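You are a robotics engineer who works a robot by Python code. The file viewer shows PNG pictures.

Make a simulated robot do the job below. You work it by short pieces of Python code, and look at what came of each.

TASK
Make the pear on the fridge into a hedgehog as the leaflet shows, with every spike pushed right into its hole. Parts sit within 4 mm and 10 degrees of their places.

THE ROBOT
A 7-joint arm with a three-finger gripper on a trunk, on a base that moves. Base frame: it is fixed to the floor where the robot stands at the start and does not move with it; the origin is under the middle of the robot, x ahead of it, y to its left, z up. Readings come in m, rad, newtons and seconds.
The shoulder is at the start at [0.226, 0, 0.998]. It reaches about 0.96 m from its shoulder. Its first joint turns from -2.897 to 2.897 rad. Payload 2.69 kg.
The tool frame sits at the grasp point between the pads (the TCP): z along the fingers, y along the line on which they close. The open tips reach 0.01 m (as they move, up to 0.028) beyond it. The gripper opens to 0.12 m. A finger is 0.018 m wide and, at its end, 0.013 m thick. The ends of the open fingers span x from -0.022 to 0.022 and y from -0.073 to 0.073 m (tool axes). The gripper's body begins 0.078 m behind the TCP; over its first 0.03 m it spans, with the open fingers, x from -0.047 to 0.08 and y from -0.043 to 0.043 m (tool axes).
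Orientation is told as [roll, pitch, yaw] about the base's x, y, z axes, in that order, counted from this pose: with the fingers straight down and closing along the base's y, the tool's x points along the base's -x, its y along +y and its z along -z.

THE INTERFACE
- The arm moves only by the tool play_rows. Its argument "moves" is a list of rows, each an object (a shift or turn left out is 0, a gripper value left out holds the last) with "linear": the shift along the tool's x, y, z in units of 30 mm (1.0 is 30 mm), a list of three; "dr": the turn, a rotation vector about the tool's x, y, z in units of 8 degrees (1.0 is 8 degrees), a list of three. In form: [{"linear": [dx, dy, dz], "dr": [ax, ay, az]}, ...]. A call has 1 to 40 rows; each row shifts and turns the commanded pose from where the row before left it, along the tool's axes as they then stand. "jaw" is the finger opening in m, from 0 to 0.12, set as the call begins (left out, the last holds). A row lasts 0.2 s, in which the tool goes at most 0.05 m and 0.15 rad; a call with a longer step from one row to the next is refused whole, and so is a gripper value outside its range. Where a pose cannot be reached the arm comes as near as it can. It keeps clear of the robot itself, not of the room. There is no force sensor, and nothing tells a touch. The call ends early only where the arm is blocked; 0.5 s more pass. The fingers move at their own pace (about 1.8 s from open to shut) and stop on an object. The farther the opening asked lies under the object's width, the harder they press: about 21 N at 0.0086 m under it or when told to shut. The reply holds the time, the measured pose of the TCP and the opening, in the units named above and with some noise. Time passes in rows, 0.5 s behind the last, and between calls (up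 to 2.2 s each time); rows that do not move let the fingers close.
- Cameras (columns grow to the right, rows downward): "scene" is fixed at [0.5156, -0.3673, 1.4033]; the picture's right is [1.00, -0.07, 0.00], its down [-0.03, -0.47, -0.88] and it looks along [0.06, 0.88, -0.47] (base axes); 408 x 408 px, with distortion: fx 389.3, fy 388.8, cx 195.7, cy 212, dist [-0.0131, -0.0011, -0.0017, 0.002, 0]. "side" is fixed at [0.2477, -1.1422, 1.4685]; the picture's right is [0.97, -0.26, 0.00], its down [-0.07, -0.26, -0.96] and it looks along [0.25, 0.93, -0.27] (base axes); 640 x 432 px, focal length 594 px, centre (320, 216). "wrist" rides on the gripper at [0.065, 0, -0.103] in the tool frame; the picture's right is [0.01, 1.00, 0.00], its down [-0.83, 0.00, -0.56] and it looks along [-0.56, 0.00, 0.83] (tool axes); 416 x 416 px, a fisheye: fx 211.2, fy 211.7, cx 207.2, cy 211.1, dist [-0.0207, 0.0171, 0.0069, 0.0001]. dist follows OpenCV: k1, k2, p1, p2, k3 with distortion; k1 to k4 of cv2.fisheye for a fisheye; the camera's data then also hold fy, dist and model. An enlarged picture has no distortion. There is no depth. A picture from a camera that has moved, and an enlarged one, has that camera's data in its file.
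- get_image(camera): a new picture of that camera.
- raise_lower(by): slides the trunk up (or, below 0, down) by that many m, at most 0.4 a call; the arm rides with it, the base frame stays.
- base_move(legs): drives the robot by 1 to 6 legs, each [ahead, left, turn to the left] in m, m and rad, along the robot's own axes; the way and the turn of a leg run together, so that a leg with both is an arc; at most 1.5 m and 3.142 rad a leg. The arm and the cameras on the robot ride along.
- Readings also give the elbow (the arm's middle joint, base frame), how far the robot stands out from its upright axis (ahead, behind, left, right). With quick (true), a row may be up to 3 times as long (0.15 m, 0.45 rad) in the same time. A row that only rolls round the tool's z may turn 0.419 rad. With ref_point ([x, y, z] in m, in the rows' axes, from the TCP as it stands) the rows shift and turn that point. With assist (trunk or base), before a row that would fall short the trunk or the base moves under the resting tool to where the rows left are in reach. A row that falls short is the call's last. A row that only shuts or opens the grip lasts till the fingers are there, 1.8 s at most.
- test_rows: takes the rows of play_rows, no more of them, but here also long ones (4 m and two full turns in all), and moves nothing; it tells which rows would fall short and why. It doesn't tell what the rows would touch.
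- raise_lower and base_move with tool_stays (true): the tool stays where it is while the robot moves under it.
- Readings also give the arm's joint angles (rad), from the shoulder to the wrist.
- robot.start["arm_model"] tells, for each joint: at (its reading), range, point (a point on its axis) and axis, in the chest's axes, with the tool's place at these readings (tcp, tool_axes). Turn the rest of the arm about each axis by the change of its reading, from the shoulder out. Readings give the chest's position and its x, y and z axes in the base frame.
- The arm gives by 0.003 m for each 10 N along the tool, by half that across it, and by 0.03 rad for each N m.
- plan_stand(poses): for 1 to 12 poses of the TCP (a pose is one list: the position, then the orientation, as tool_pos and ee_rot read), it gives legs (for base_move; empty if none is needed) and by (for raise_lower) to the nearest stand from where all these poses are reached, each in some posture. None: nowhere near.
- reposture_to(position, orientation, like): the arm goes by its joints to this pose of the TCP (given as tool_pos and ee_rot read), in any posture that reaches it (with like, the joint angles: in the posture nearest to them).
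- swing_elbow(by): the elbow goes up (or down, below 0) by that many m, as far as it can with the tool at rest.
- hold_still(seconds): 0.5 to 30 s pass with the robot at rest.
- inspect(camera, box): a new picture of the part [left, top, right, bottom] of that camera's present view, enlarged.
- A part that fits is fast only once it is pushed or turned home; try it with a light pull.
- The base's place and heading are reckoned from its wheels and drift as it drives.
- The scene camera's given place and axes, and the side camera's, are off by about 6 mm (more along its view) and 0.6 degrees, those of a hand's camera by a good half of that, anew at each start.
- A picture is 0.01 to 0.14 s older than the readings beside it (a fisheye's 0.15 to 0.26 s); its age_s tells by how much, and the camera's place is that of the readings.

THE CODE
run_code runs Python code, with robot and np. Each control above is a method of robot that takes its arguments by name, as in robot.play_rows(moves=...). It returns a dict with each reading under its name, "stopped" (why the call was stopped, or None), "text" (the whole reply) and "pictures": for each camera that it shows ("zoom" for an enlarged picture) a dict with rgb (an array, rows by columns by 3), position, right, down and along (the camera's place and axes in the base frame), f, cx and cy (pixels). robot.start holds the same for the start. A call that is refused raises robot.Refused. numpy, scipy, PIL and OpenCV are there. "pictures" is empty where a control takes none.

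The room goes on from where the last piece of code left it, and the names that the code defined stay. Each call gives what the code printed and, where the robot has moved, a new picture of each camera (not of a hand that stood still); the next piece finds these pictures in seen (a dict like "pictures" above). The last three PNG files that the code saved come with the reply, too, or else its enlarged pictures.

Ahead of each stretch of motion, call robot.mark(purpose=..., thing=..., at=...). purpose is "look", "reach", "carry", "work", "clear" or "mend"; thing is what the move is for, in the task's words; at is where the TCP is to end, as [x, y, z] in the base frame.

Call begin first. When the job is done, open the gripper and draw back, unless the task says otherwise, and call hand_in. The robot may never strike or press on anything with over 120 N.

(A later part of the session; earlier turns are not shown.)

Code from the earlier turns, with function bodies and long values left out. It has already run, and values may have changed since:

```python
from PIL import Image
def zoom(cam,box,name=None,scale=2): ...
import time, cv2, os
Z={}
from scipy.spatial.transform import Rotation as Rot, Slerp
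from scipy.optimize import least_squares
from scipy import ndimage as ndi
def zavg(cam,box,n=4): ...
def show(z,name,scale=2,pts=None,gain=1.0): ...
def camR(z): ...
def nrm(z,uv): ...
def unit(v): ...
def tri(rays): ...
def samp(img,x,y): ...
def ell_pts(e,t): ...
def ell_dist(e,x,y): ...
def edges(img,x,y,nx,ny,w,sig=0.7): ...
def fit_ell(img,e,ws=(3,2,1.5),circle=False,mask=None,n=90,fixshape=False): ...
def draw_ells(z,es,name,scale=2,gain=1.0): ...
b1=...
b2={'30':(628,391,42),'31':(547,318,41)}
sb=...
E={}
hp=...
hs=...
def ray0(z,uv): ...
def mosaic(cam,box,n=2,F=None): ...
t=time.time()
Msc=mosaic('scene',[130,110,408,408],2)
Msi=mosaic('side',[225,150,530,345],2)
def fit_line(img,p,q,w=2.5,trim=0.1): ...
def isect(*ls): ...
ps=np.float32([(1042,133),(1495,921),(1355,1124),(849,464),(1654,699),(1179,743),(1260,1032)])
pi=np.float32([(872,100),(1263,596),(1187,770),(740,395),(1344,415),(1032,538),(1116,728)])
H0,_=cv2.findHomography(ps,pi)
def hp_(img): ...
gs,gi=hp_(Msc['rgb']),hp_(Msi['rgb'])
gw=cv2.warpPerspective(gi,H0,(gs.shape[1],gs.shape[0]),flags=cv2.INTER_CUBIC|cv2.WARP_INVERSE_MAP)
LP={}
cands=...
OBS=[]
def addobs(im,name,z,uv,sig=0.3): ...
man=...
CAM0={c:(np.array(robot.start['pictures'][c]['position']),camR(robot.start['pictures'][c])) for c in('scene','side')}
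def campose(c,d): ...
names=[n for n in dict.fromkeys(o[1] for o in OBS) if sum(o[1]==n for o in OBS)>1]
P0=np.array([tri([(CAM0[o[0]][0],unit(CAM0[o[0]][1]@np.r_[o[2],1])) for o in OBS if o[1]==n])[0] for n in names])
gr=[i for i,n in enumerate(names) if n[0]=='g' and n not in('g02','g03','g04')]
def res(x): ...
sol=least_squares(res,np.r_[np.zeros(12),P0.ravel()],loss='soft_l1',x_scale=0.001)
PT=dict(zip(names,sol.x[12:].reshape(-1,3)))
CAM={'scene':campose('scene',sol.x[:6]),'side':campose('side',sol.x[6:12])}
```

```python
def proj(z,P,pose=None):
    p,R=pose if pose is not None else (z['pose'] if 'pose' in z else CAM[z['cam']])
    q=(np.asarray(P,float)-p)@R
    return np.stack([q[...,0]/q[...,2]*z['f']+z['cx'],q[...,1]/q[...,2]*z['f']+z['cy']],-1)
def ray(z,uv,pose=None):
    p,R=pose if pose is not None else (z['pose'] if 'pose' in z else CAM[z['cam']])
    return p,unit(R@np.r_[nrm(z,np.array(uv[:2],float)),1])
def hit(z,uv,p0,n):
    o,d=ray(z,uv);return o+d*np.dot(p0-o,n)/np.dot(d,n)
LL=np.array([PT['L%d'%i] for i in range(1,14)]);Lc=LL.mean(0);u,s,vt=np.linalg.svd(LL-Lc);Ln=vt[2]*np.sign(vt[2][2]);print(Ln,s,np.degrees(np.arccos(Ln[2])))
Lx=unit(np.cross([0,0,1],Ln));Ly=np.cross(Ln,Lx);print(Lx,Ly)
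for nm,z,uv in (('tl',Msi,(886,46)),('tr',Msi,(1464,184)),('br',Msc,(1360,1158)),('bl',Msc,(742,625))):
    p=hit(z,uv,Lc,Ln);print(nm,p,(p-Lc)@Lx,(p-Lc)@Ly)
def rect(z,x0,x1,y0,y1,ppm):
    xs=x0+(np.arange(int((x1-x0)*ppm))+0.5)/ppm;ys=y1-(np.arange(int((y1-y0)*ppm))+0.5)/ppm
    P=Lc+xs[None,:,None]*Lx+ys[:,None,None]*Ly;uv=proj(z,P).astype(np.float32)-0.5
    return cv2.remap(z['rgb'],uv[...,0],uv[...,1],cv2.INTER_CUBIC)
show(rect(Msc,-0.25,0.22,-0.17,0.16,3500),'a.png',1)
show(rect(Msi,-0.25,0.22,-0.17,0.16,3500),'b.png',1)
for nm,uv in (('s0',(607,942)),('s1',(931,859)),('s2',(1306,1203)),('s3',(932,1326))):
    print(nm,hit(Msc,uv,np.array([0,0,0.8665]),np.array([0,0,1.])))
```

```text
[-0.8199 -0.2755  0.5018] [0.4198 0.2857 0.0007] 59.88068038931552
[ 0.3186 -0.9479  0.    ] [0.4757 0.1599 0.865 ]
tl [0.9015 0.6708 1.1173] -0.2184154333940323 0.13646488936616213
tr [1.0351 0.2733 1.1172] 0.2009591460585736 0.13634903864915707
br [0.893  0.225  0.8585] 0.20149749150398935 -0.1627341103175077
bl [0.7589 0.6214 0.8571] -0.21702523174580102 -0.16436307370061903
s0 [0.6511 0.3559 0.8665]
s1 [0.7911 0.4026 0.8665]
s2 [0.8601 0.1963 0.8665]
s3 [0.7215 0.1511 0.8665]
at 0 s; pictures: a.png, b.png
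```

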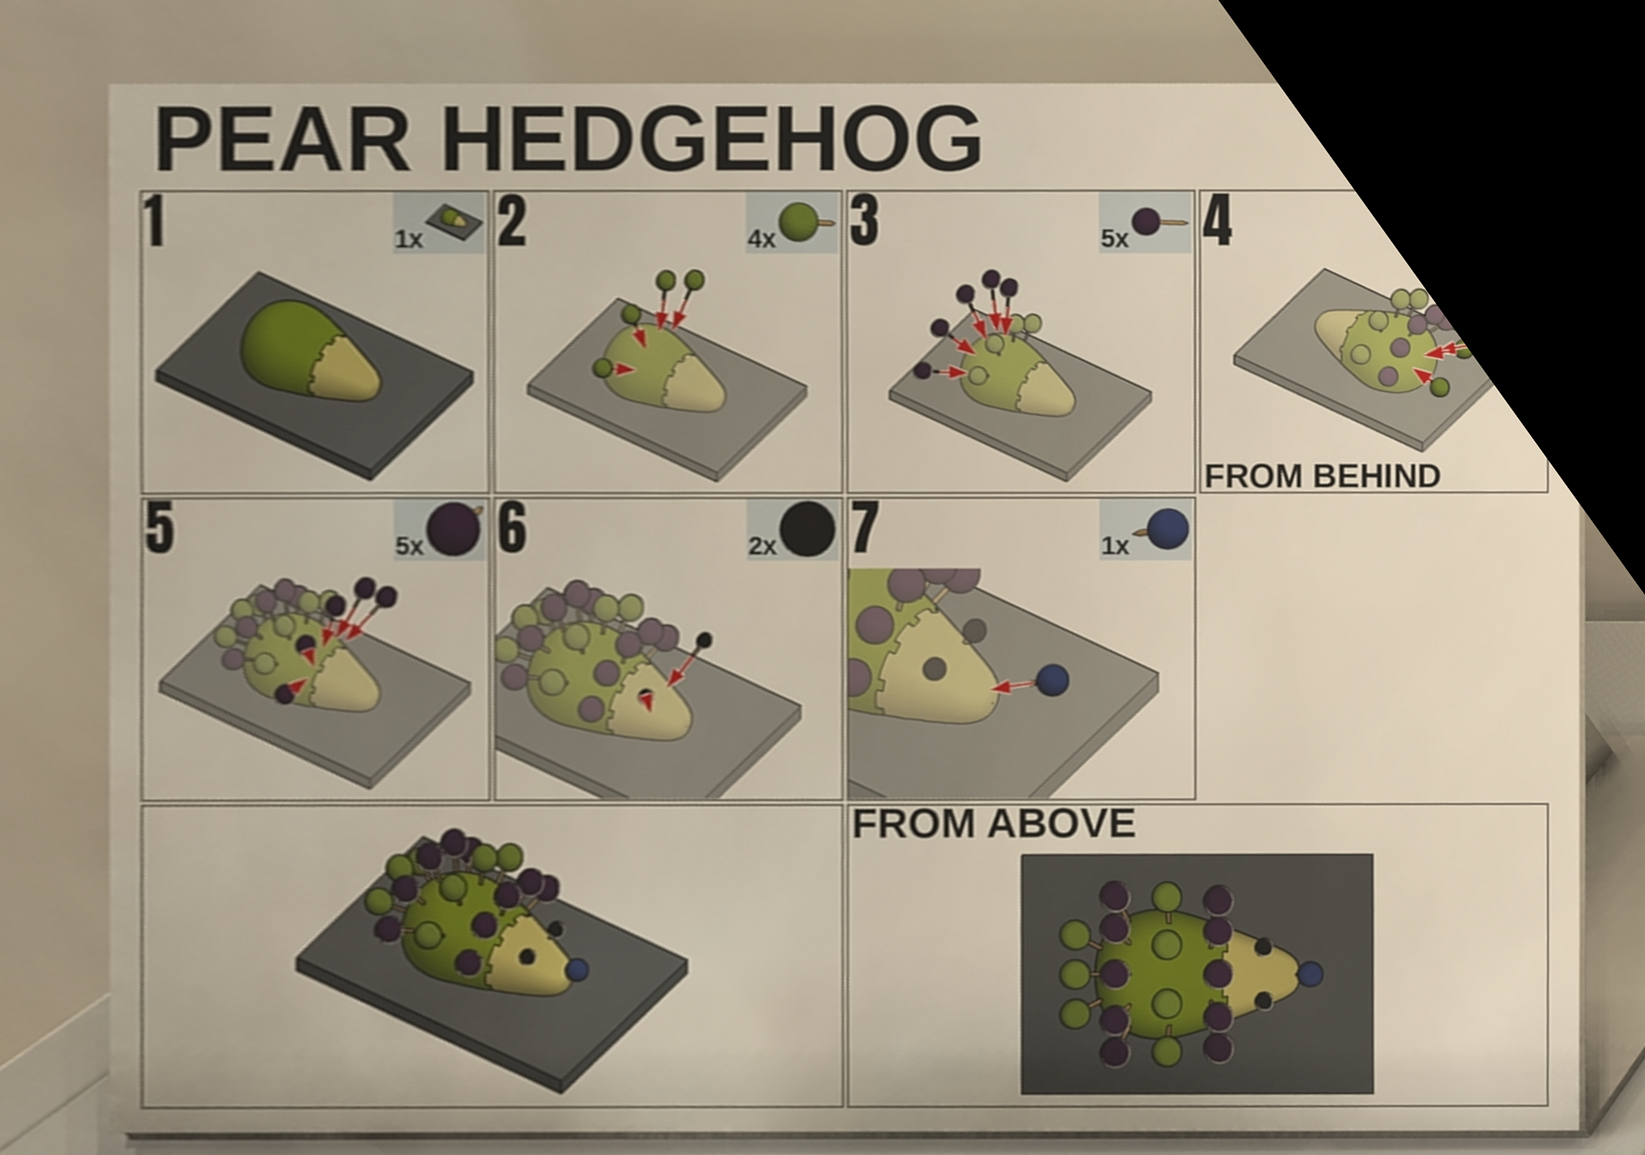

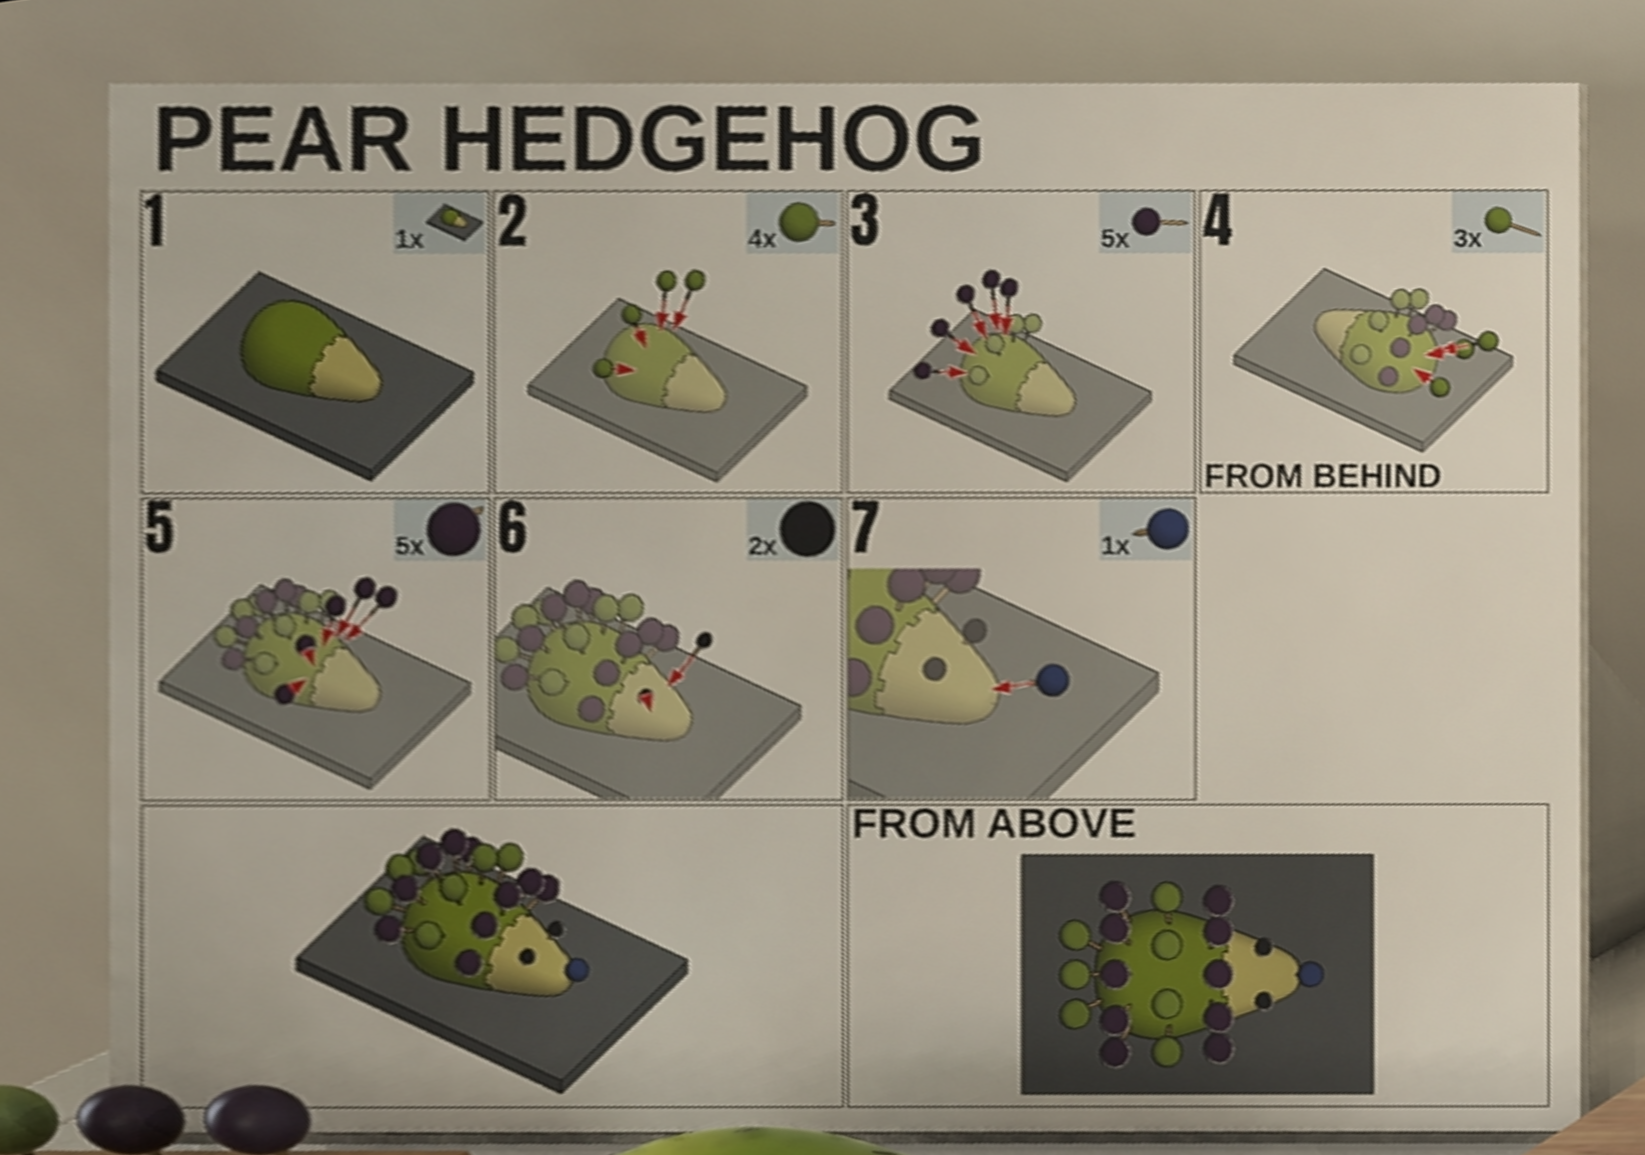

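```python
def panel(z,x0,y0,x1,y1,k=4):
    return rect(z,-0.25+x0/3500,-0.25+x1/3500,0.16-y1/3500,0.16-y0/3500,3500*k)
PAN={'top':(Msc,1000,835,1400,1115,3),'fin':(Msc,285,815,705,1105,3),'2':(Msc,510,250,830,490,4),'3':(Msc,870,250,1170,490,4),'4':(Msi,1220,250,1530,470,4),
     '5':(Msc,150,560,480,800,4),'6':(Msc,495,560,820,800,4),'7':(Msc,848,560,1180,800,4)}
PI={k:panel(*v) for k,v in PAN.items()}
show(PI['top'],'a.png',1,gain=1.4);show(PI['fin'],'b.png',1,gain=1.4);show(PI['3'],'c.png',1,gain=1.2)
```

```text
at 0 s; pictures: a.png, b.png, c.png
```

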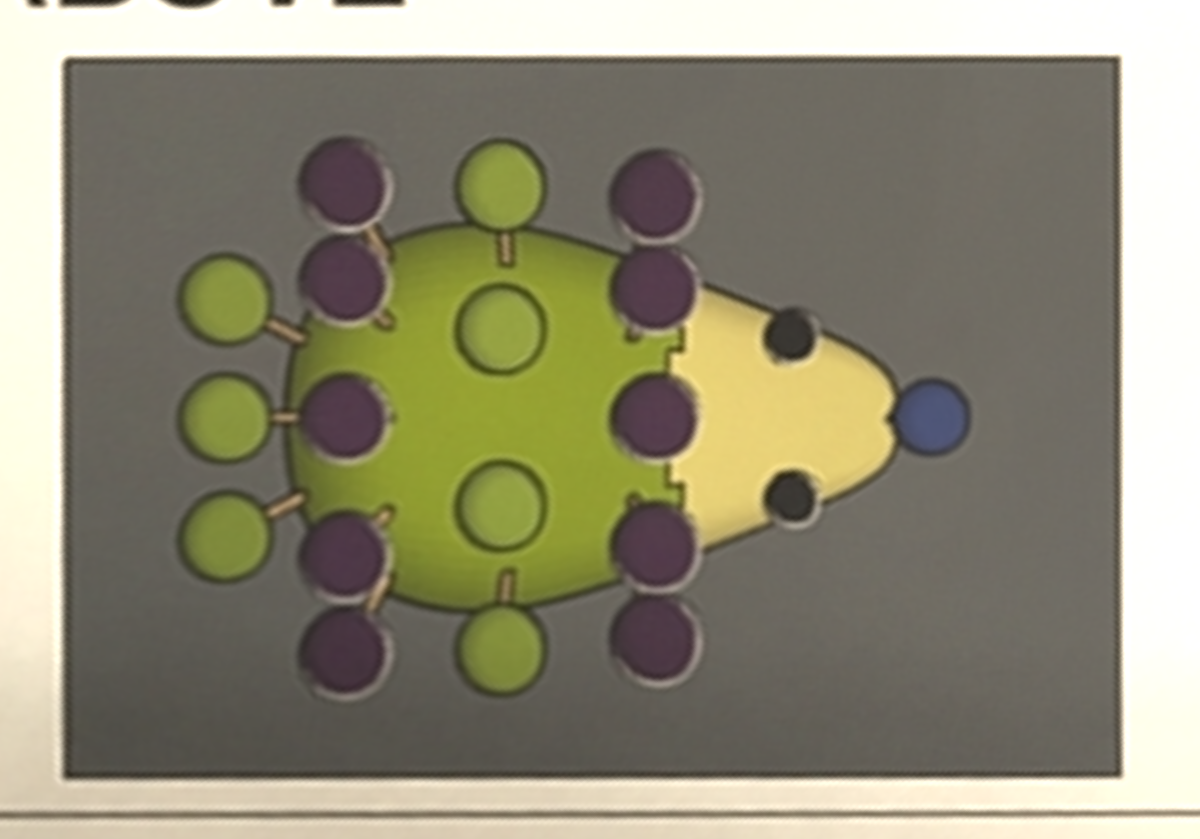

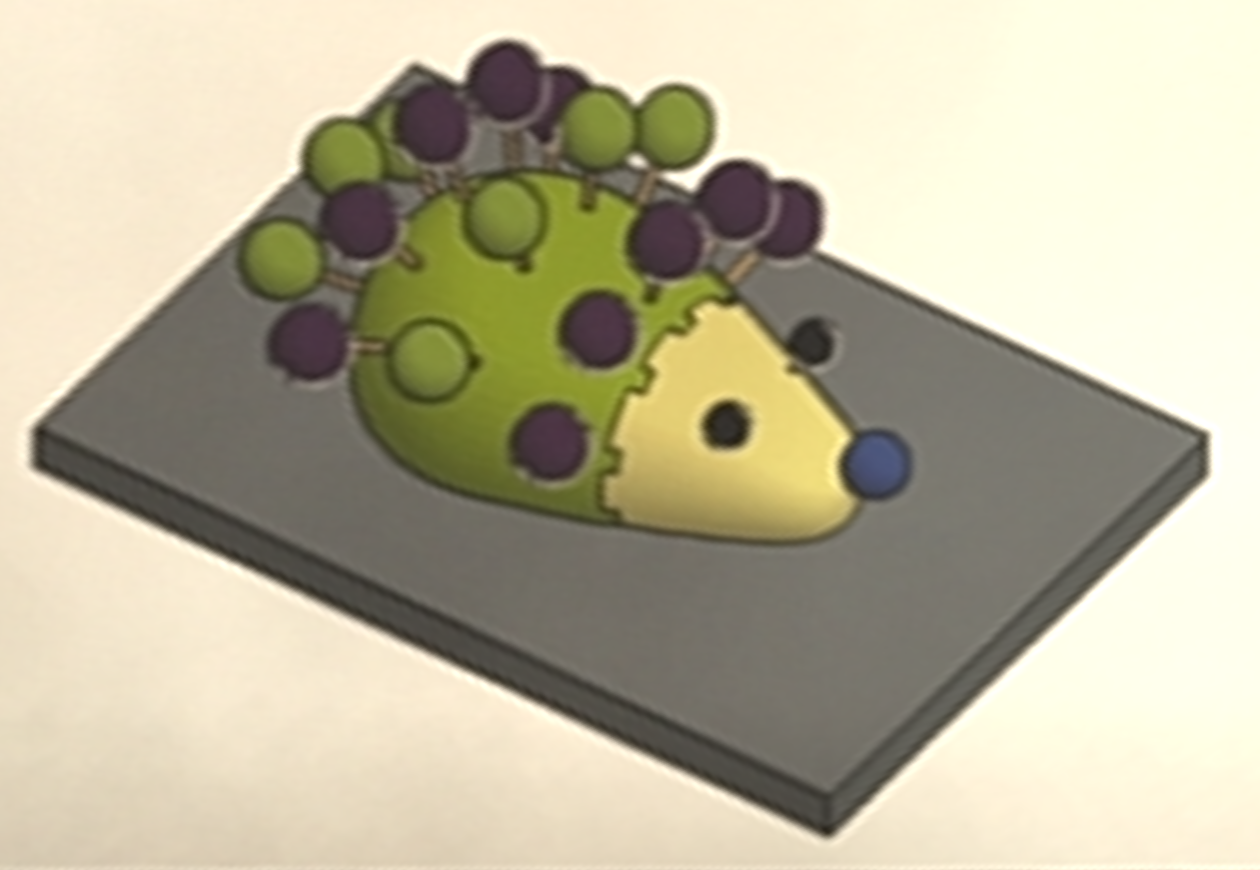

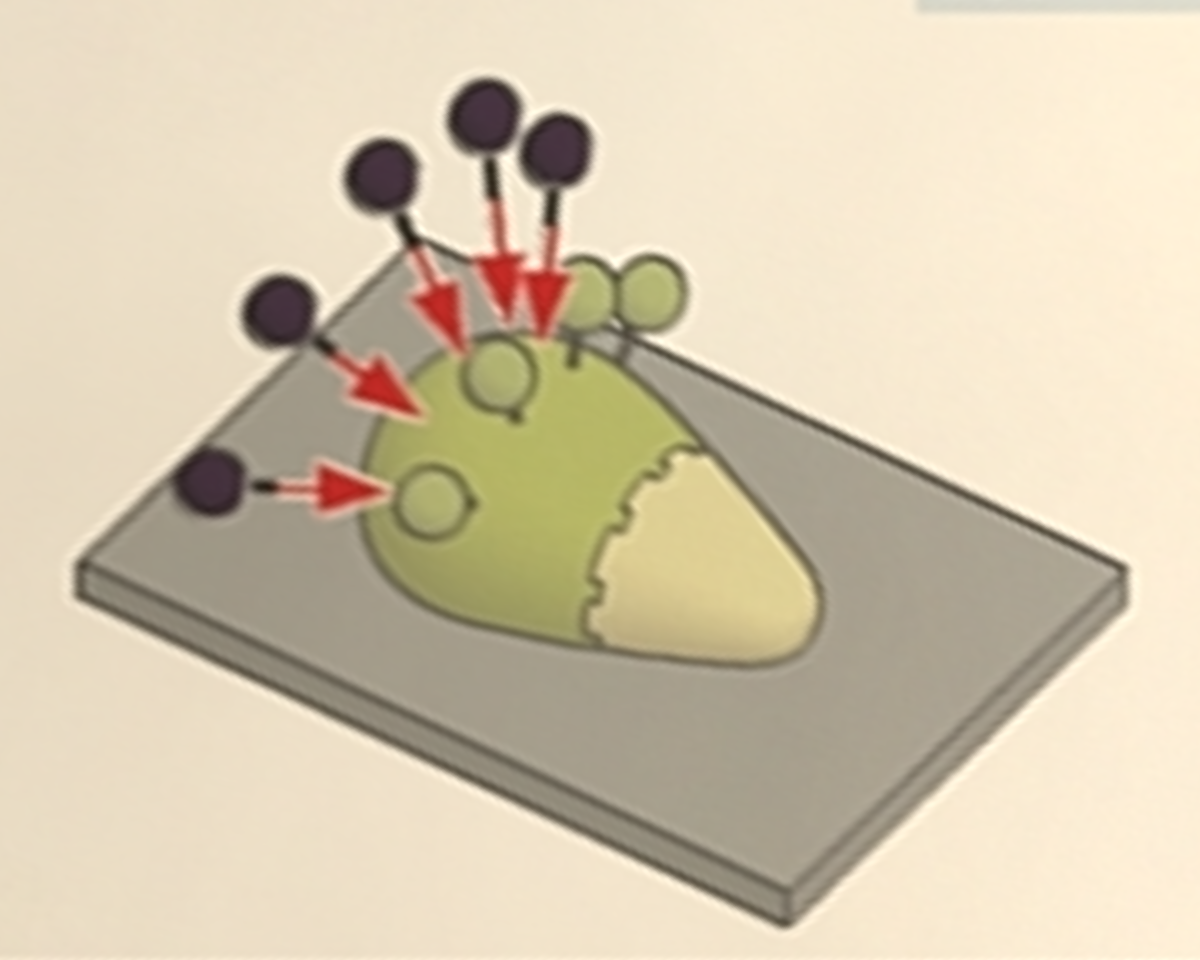

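```python
show(PI['2'],'a.png',1,gain=1.2);show(PI['4'],'b.png',1,gain=1.2);show(PI['5'],'c.png',1,gain=1.2)
```

```text
at 0 s; pictures: a.png, b.png, c.png
```

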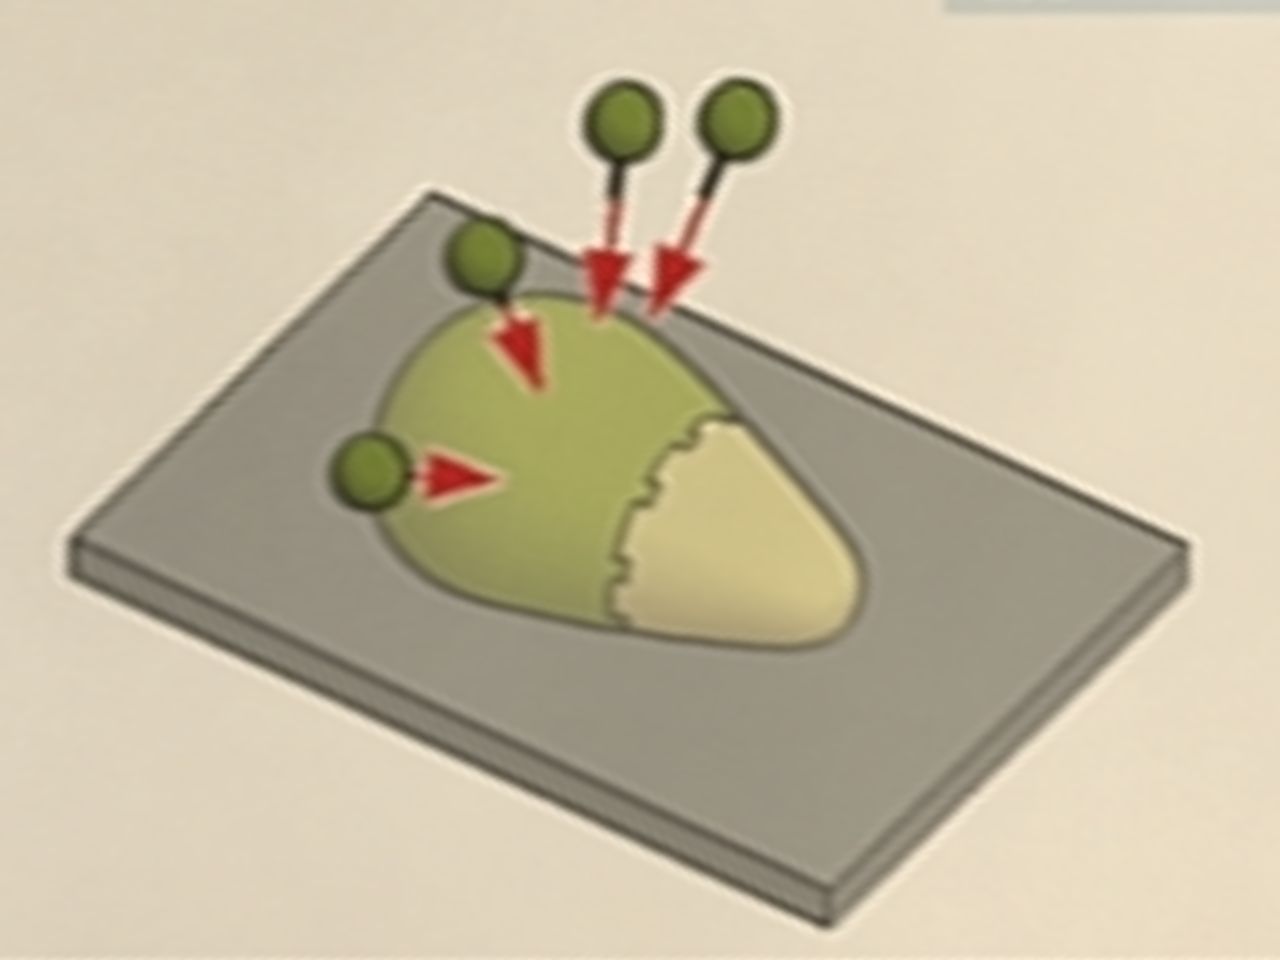

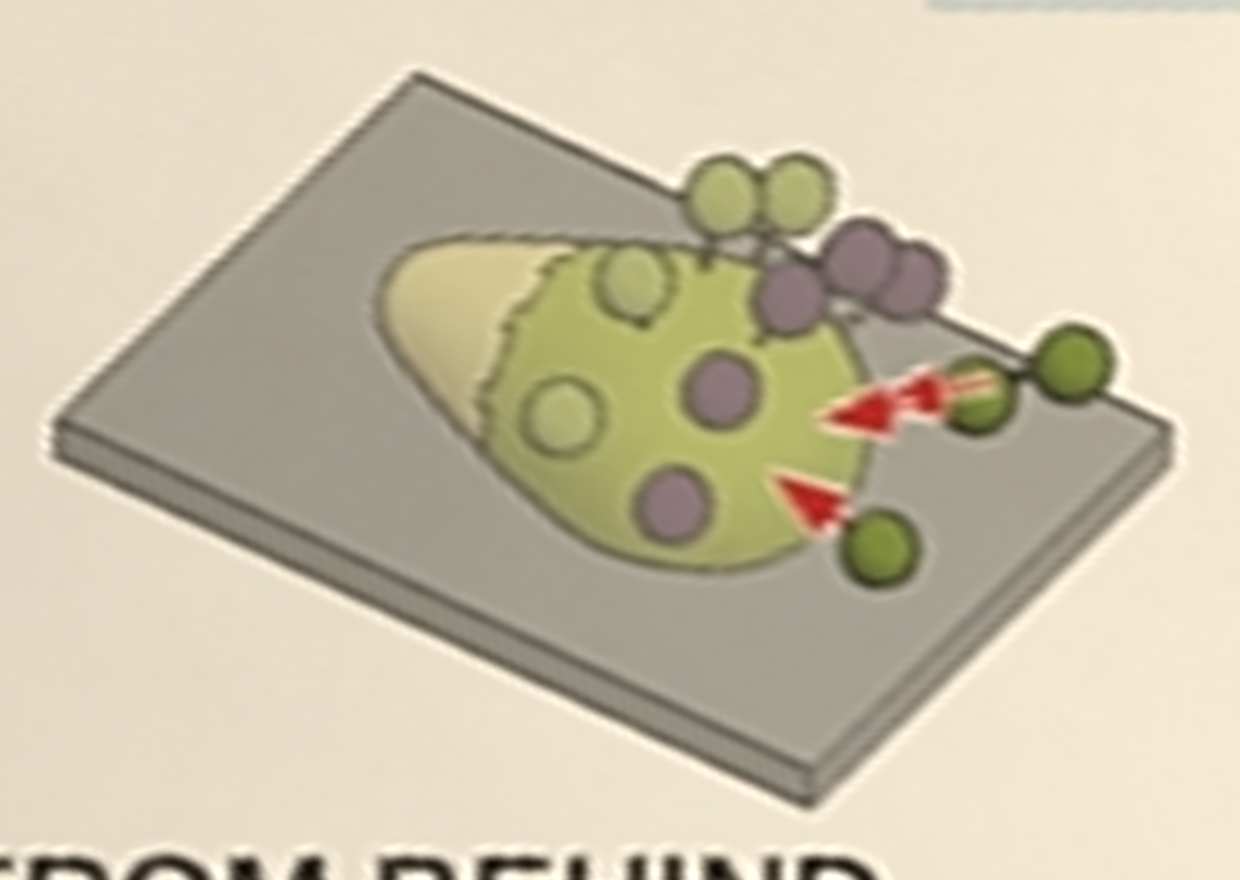

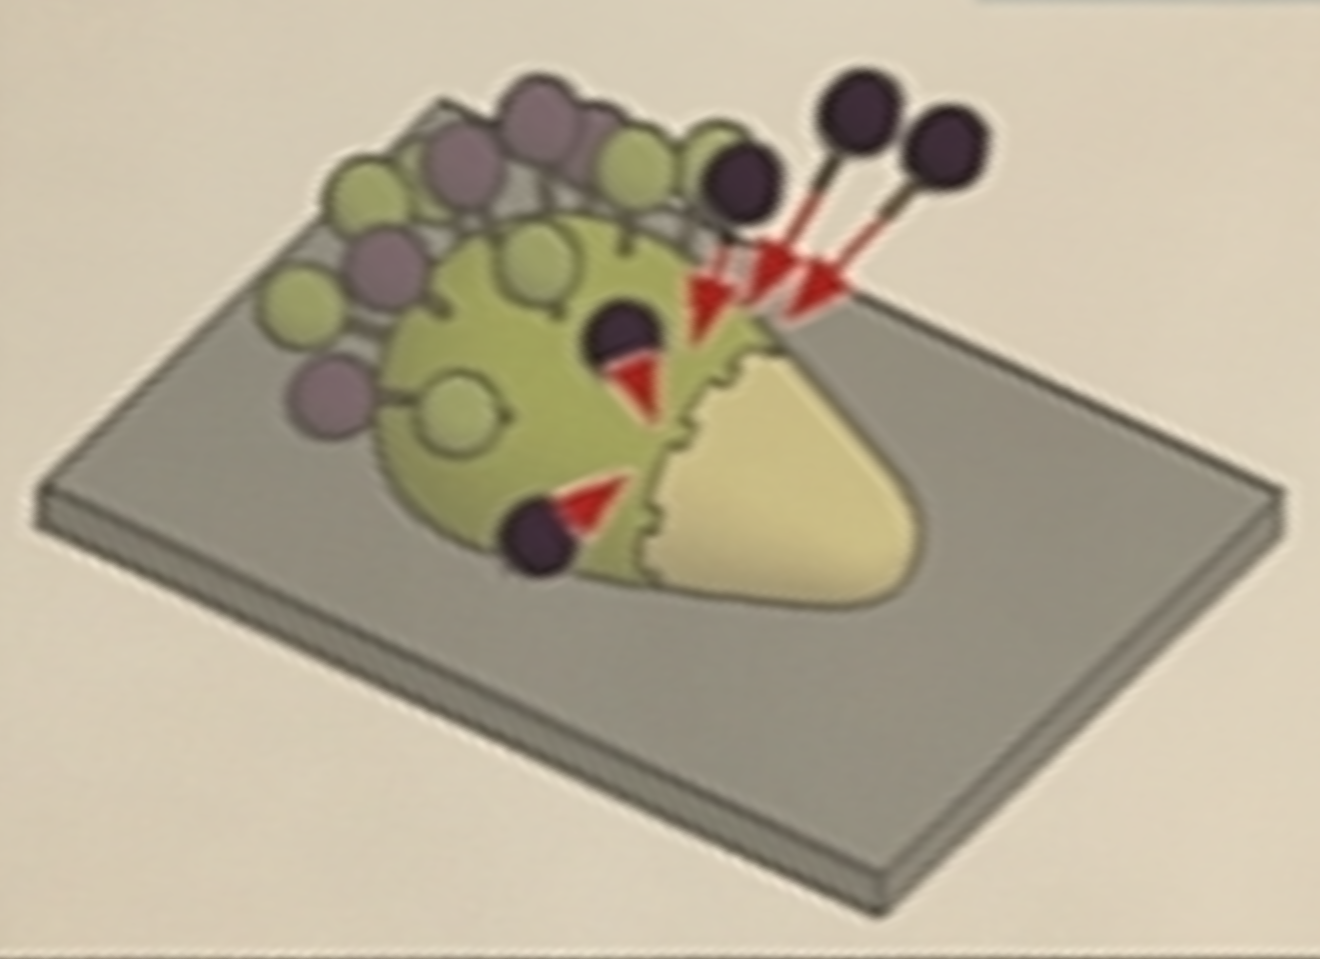

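```python
show(PI['6'],'a.png',1,gain=1.2);show(PI['7'],'b.png',1,gain=1.2)
ic=[panel(z,x,y,x+95,y+62,5) for z,x,y in ((Msc,746,192),(Msc,1098,192),(Msi,1452,192),(Msc,394,499),(Msc,746,499),(Msc,1098,499))]
h=min(i.shape[0] for i in ic);w=min(i.shape[1] for i in ic);ic=[i[:h,:w] for i in ic]
show(np.vstack([np.hstack(ic[:3]),np.hstack(ic[3:])]),'c.png',1,gain=1.2)
```

```text
at 0 s; pictures: a.png, b.png, c.png
```

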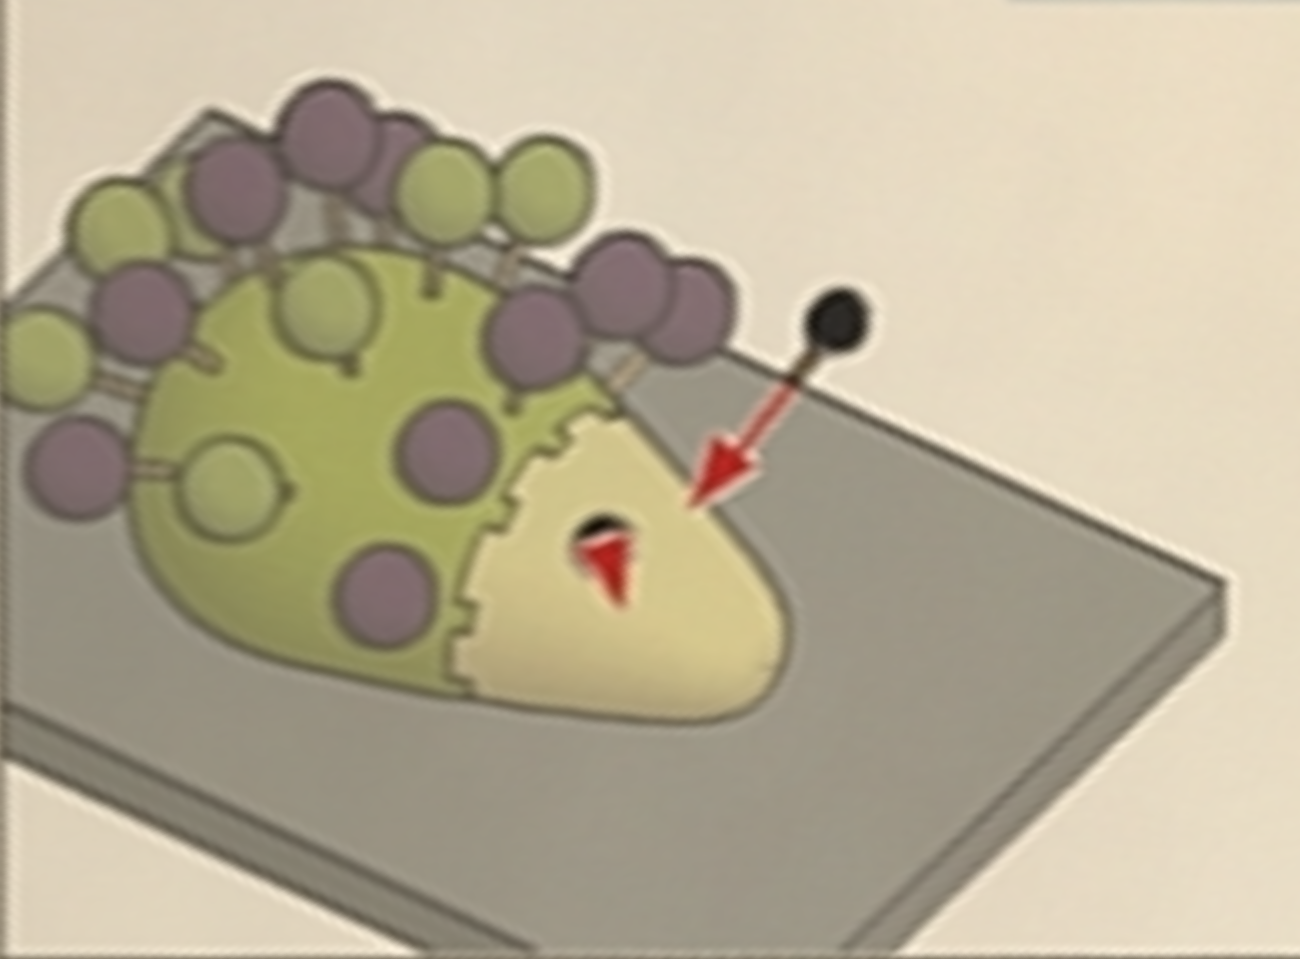

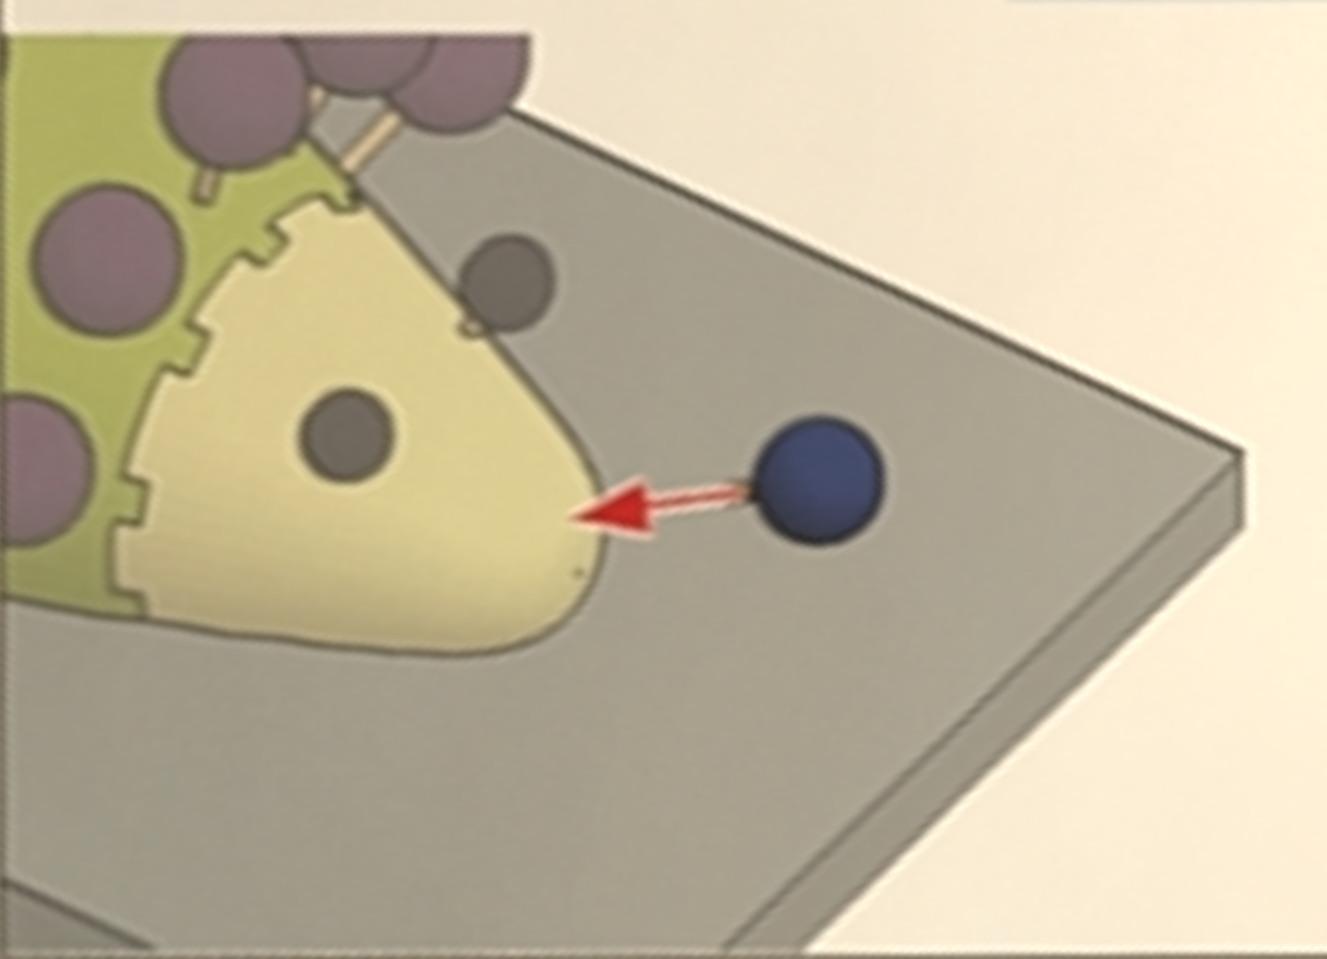

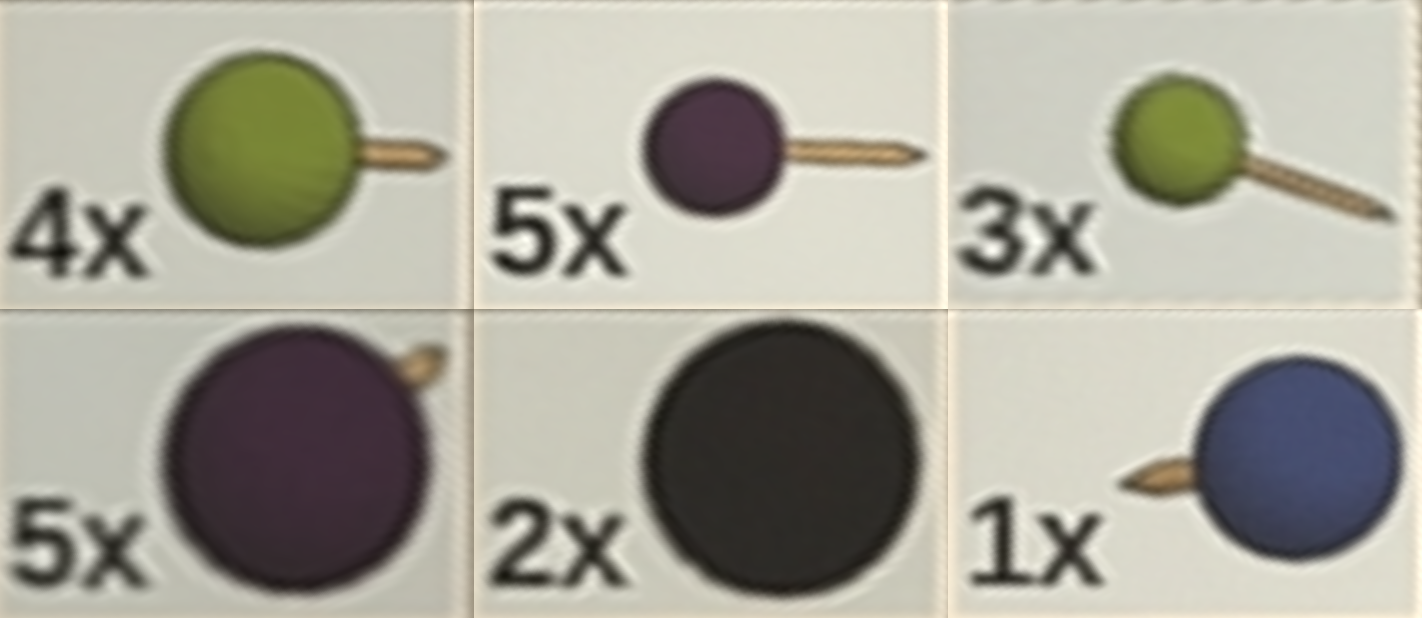

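```python
HN=['A0','A1','A2','A3','B0','B1','B2','B3','B4','C0','C1','C2','D0','D1','D2','D3','D4','E0','E1','N']
MIR={'A3':'A0','A2':'A1','B4':'B0','B3':'B1','C2':'C0','D4':'D0','D3':'D1','E1':'E0'}
UQ=[h for h in HN if h not in MIR]; CEN=['B2','C1','D2','N']
LO={'top':dict(c={'C2':(225,299),'C1':(225,418),'C0':(225,537),'B4':(346,183),'B3':(346,279),'B2':(346,418),'B1':(346,556),'B0':(346,654),'A3':(501,185),'A2':(501,329),'A1':(501,506),'A0':(501,650),
                  'D4':(656,195),'D3':(656,287),'D2':(656,418),'D1':(656,547),'D0':(656,640),'E1':(793,336),'E0':(793,498),'N':(932,417)},
               h={'C2':(302,337),'C1':(298,418),'C0':(302,497),'B4':(390,256),'B3':(390,324),'B2':(392,418),'B1':(390,512),'B0':(390,578),'A3':(507,263),'A0':(507,572),'D3':(633,336),'D1':(633,498)},
               s={(-1,1,0):(66,59),(1,1,0):(1119,59),(1,-1,0):(1120,775),(-1,-1,0):(66,776)},x={}),
    'fin':dict(c={'C0':(281,259),'C1':(344,157),'B0':(309,342),'B1':(360,220),'B2':(434,123),'B3':(508,80),'A0':(429,361),'A1':(505,218),'A2':(599,127),'A3':(675,126),'D0':(550,441),'D1':(598,329),'D2':(667,239),'D3':(738,199),'E0':(726,424),'E1':(812,341),'N':(877,464)},
               h={'A0':(476,362),'A1':(525,267),'A2':(587,205),'B1':(418,264),'D2':(651,296),'E1':(793,369)},
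               s={(-1,1,0):(415,66),(1,1,0):(1207,434),(1,-1,0):(829,795),(-1,-1,0):(35,430),(-1,-1,-1):(35,465),(1,-1,-1):(829,834),(1,1,-1):(1207,472)},x={}),
    '2':dict(c={},h={},x={'A0':(371,472),'A1':(484,256),'A2':(624,121),'A3':(738,119)},s={(-1,1,0):(432,193),(1,1,0):(1187,546),(1,-1,0):(828,888),(-1,-1,0):(73,541),(-1,-1,-1):(73,575),(1,-1,-1):(828,926)}),
    '3':dict(c={'A0':(432,502),'A1':(499,373),'A3':(651,293)},h={'A0':(472,503),'A1':(517,416),'A2':(573,363)},x={'B0':(210,482),'B1':(280,311),'B2':(382,176),'B3':(485,115),'B4':(557,149)},s={(-1,1,0):(417,237),(1,1,0):(1126,569),(1,-1,0):(787,890),(-1,-1,0):(79,563),(-1,-1,-1):(79,595),(1,-1,-1):(787,925)}),
    '4':dict(c={'A3':(564,417),'A2':(635,282),'A1':(724,195),'A0':(796,193),'B4':(674,504),'B3':(722,390),'B2':(790,297),'B1':(861,258)},h={'A2':(643,323),'A1':(707,264),'B2':(761,341)},x={'C2':(880,547),'C1':(976,395),'C0':(1074,362)},
             s={(1,-1,0):(417,74),(-1,-1,0):(1170,428),(-1,1,0):(810,768),(1,1,0):(57,421),(1,1,-1):(57,456),(-1,1,-1):(810,805)}),
    '5':dict(c={'C0':(302,306),'C1':(369,198),'B0':(331,396),'B1':(386,267),'B2':(464,163),'B3':(541,118),'A0':(458,414),'A1':(539,263),'A2':(638,166)},h={'A0':(508,415),'A1':(559,314),'A2':(626,250),'B1':(446,313)},x={'D0':(538,536),'D1':(623,339),'D2':(742,183),'D3':(860,112),'D4':(946,147)},
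             s={(-1,1,0):(443,101),(1,1,0):(1281,491),(1,-1,0):(880,872),(-1,-1,0):(39,487),(-1,-1,-1):(39,524),(1,-1,-1):(880,914)}),
    '6':dict(c={'B0':(78,468),'B1':(143,312),'B2':(236,188),'B3':(329,133),'A0':(229,490),'A1':(326,308),'A2':(445,191),'A3':(543,190),'D0':(385,595),'D1':(447,451),'D2':(534,337),'D3':(624,284),'C0':(41,358),'C1':(121,230)},h={'A0':(289,490),'A1':(351,370),'A2':(431,293),'B1':(215,367),'D2':(514,408)},x={'E1':(837,320)},
             s={(-1,1,0):(212,112),(1,1,0):(1224,582),(1,1,-1):(1224,634)}),
    '7':dict(c={'D1':(107,260),'D2':(234,93),'E0':(347,435),'E1':(507,282)},h={'D2':(203,197),'E1':(467,328)},x={'N':(819,481)},s={(1,1,0):(1242,454),(1,1,-1):(1242,527)})}
def dirv(az,el): return np.array([np.cos(el)*np.cos(az),np.cos(el)*np.sin(az),np.sin(el)])
def unpack(x):
    m={};i=0
    for h in UQ:
        p=x[i:i+3].copy();d=unit(x[i+3:i+6]);i+=6
        m[h]=(p,d)
    for h,g in MIR.items(): m[h]=(m[g][0]*[1,-1,1],m[g][1]*[1,-1,1])
    return m,x[i:]
def Lof(h,g): return g[1] if h[0]=='E' else g[2] if h=='N' else g[0]
views=list(LO)
def lres(x,verbose=False):
    m,g=unpack(x);r=[]
    Ls=g[:3];sl=g[3:6];az,el=g[6:8];pose=g[8:12];vp=g[12:].reshape(-1,4)
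    for j,h in enumerate(UQ):
        r.append((np.linalg.norm(x[6*j+3:6*j+6])-1)*100)
        if h in CEN: r+=[x[6*j+1]*100,x[6*j+4]*1000]
    for v,(s,ox,oy,ex) in zip(views,vp):
        a,e=(-np.pi/2,np.pi/2) if v=='top' else (az+np.pi,el) if v=='4' else (az,el)
        w=dirv(a,e);rt=np.array([-np.sin(a),np.cos(a),0]);up=np.cross(w,rt)
        pj=lambda P:np.array([ox+s*P@rt,oy-s*P@up])
        for h,uv in LO[v]['c'].items(): r+=list((pj(m[h][0]+m[h][1]*Lof(h,Ls))-uv)/1.2)
        for h,uv in LO[v]['h'].items(): r+=list((pj(m[h][0])-uv)/3)
        for h,uv in LO[v]['x'].items(): r+=list((pj(m[h][0]+m[h][1]*(Lof(h,Ls)+ex))-uv)/1.2)
        for c,uv in LO[v]['s'].items(): r+=list((pj(np.array(c)*sl)-uv)/2.5)
        r.append((ex-vp[2:6,3].mean())/(5 if LO[v]['x'] else 50))
    Rz=Rot.from_rotvec([0,0,pose[3]]).as_matrix()
    for zn in ('sc_pear','si_pear'):
        for h,e in E[zn].items():
            if (zn,h)==('si_pear','E1'): continue
            r+=list((proj(Z[zn],(pose[:3]+Rz@m[h][0])/1000)-e[:2])/0.5)
    r.append((pose[2]-866.5)/1.0)
    return np.array(r)
x0=[]
for h in UQ:
    u,v=LO['top']['c'][h];c=np.array([(u-592.5)/4.83,-(v-417.5)/4.83,50]);d=unit(c-[-17,0,15]);x0+=list(c-d*20)+list(d)
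x0+=[22,9,9,109,74,12,-0.96,0.73,755,277,866.5,-1.247]
for v in views:
    s={'top':4.83,'fin':4.4,'2':4.2,'3':4,'4':4.2,'5':4.7,'6':5.7,'7':8.4}[v];o={'top':(592,417),'fin':(621,431),'2':(630,542),'3':(602,565),'4':(613,423),'5':(660,488),'6':(470,580),'7':(140,450)}[v]
    x0+=[s,*o,35]
ls=least_squares(lres,np.array(x0,float),loss='soft_l1');PM,g=unpack(ls.x)
print('rms',np.sqrt(np.mean(ls.fun**2)),np.abs(ls.fun).max());print('L',g[:3],'slate',g[3:6],'view',np.degrees(g[6:8]),'pose',g[8:12]);print(g[12:].reshape(-1,4))
for h in HN: print(h,PM[h][0].round(1),PM[h][1].round(3),'tilt %.1f'%np.degrees(np.arccos(PM[h][1][2])),(PM[h][0]+PM[h][1]*Lof(h,g[:3])).round(1))
LS=g[:3].copy();PPOSE=g[8:12].copy()
```

```text
rms 0.49636457680197293 2.302651374420634
L [19.9017  8.0056 10.4066] slate [110.0393  75.258   11.6771] view [-55.0741  41.894 ] pose [756.0385 276.9121 866.4525  -1.2471]
[[  4.7798 593.6244 417.5854  35.1011]
 [  4.3953 620.9945 430.239   35.1011]
 [  4.1802 629.5837 541.4542  34.8404]
 [  3.9247 602.8087 564.5876  35.2912]
 [  4.1722 613.6852 422.4557  35.3075]
 [  4.6507 661.4581 487.9396  34.9653]
 [  5.6149 475.0037 579.4155  35.4441]
 [  8.2088 147.1873 447.9483  34.9848]]
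A0 [-17.8 -32.6  35.8] [-0.074 -0.809  0.583] tilt 54.4 [-19.3 -48.7  47.4]
A1 [-17.8 -12.5  50.3] [-0.076 -0.31   0.948] tilt 18.6 [-19.3 -18.7  69.2]
A2 [-17.8  12.5  50.3] [-0.076  0.31   0.948] tilt 18.6 [-19.3  18.7  69.2]
A3 [-17.8  32.6  35.8] [-0.074  0.809  0.583] tilt 54.4 [-19.3  48.7  47.4]
B0 [-42.7 -33.5  28.5] [-0.462 -0.794  0.394] tilt 66.8 [-51.9 -49.3  36.3]
B1 [-42.6 -19.8  43.7] [-0.469 -0.466  0.751] tilt 41.4 [-51.9 -29.1  58.7]
B2 [-42.6  -0.   49.4] [-0.468 -0.     0.884] tilt 27.9 [-51.9  -0.   67. ]
B3 [-42.6  19.8  43.7] [-0.469  0.466  0.751] tilt 41.4 [-51.9  29.1  58.7]
B4 [-42.7  33.5  28.5] [-0.462  0.794  0.394] tilt 66.8 [-51.9  49.3  36.3]
C0 [-60.7 -16.2  24.2] [-0.823 -0.44   0.361] tilt 68.9 [-77.1 -24.9  31.4]
C1 [-60.4   0.   33. ] [-0.831  0.     0.556] tilt 56.2 [-76.9   0.   44. ]
C2 [-60.7  16.2  24.2] [-0.823  0.44   0.361] tilt 68.9 [-77.1  24.9  31.4]
D0 [  8.3 -29.5  27.9] [ 0.234 -0.855  0.462] tilt 62.5 [ 13.  -46.6  37.1]
D1 [  8.4 -17.2  40.8] [ 0.232 -0.499  0.835] tilt 33.4 [ 13.  -27.2  57.4]
D2 [ 8.3 -0.  45.5] [ 0.233 -0.     0.973] tilt 13.5 [12.9 -0.  64.8]
D3 [ 8.4 17.2 40.8] [0.232 0.499 0.835] tilt 33.4 [13.  27.2 57.4]
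D4 [ 8.3 29.5 27.9] [0.234 0.855 0.462] tilt 62.5 [13.  46.6 37.1]
E0 [ 38.8 -12.9  29.7] [ 0.346 -0.521  0.78 ] tilt 38.7 [ 41.6 -17.   36. ]
E1 [38.8 12.9 29.7] [0.346 0.521 0.78 ] tilt 38.7 [41.6 17.  36. ]
N [62.3  0.  20.4] [0.827 0.    0.562] tilt 55.8 [70.9  0.  26.2]
at 0 s; pictures: none, as the robot has not moved
```

```python
Gsc=mosaic('scene',[0,20,110,210],1); Gsi=mosaic('side',[110,80,217,220],1)
a=Gsc['rgb'];b=Gsi['rgb'];h=max(a.shape[0],b.shape[0])
show(np.hstack([np.pad(a,((0,h-a.shape[0]),(0,0),(0,0))),np.pad(b,((0,h-b.shape[0]),(0,0),(0,0)))]),'a.png',1)
z1=zavg('wrist',[30,160,170,300],1);z2=zavg('wrist',[260,150,400,290],1)
print({k:v for k,v in z1.items() if k!='rgb'})
show(np.hstack([z1['rgb'],z2['rgb']]),'b.png',1.5)
rs=[robot.get_image(camera='wrist') for i in range(6)]
print(rs[0].keys());print(rs[0]['text'])
for r in rs: print(r.get('tool_pos'),r.get('ee_rot'),r['pictures']['wrist']['position'],r['pictures']['wrist']['along'])
show(robot.start['pictures']['wrist']['rgb'],'c.png',2)
```

```text
{'position': array([0.1921, 0.3329, 1.2154]), 'right': array([-0.0042,  1.    ,  0.    ]), 'down': array([0.8313, 0.0035, 0.5558]), 'along': array([ 0.5558,  0.0024, -0.8313]), 'f': 399.2, 'cx': 487.2, 'cy': 152.1, 'age_s': 0.236, 'cam': 'wrist'}
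dict_keys(['stopped', 'text', 'taken', 'pictures'])
taken
None None [0.1921 0.3329 1.2154] [ 0.5558  0.0024 -0.8313]
None None [0.1921 0.3329 1.2154] [ 0.5558  0.0024 -0.8313]
None None [0.1921 0.3329 1.2154] [ 0.5558  0.0024 -0.8313]
None None [0.1921 0.3329 1.2154] [ 0.5558  0.0024 -0.8313]
None None [0.1921 0.3329 1.2154] [ 0.5558  0.0024 -0.8313]
None None [0.1921 0.3329 1.2154] [ 0.5558  0.0024 -0.8313]
at 0 s; pictures: a.png, b.png, c.png
```

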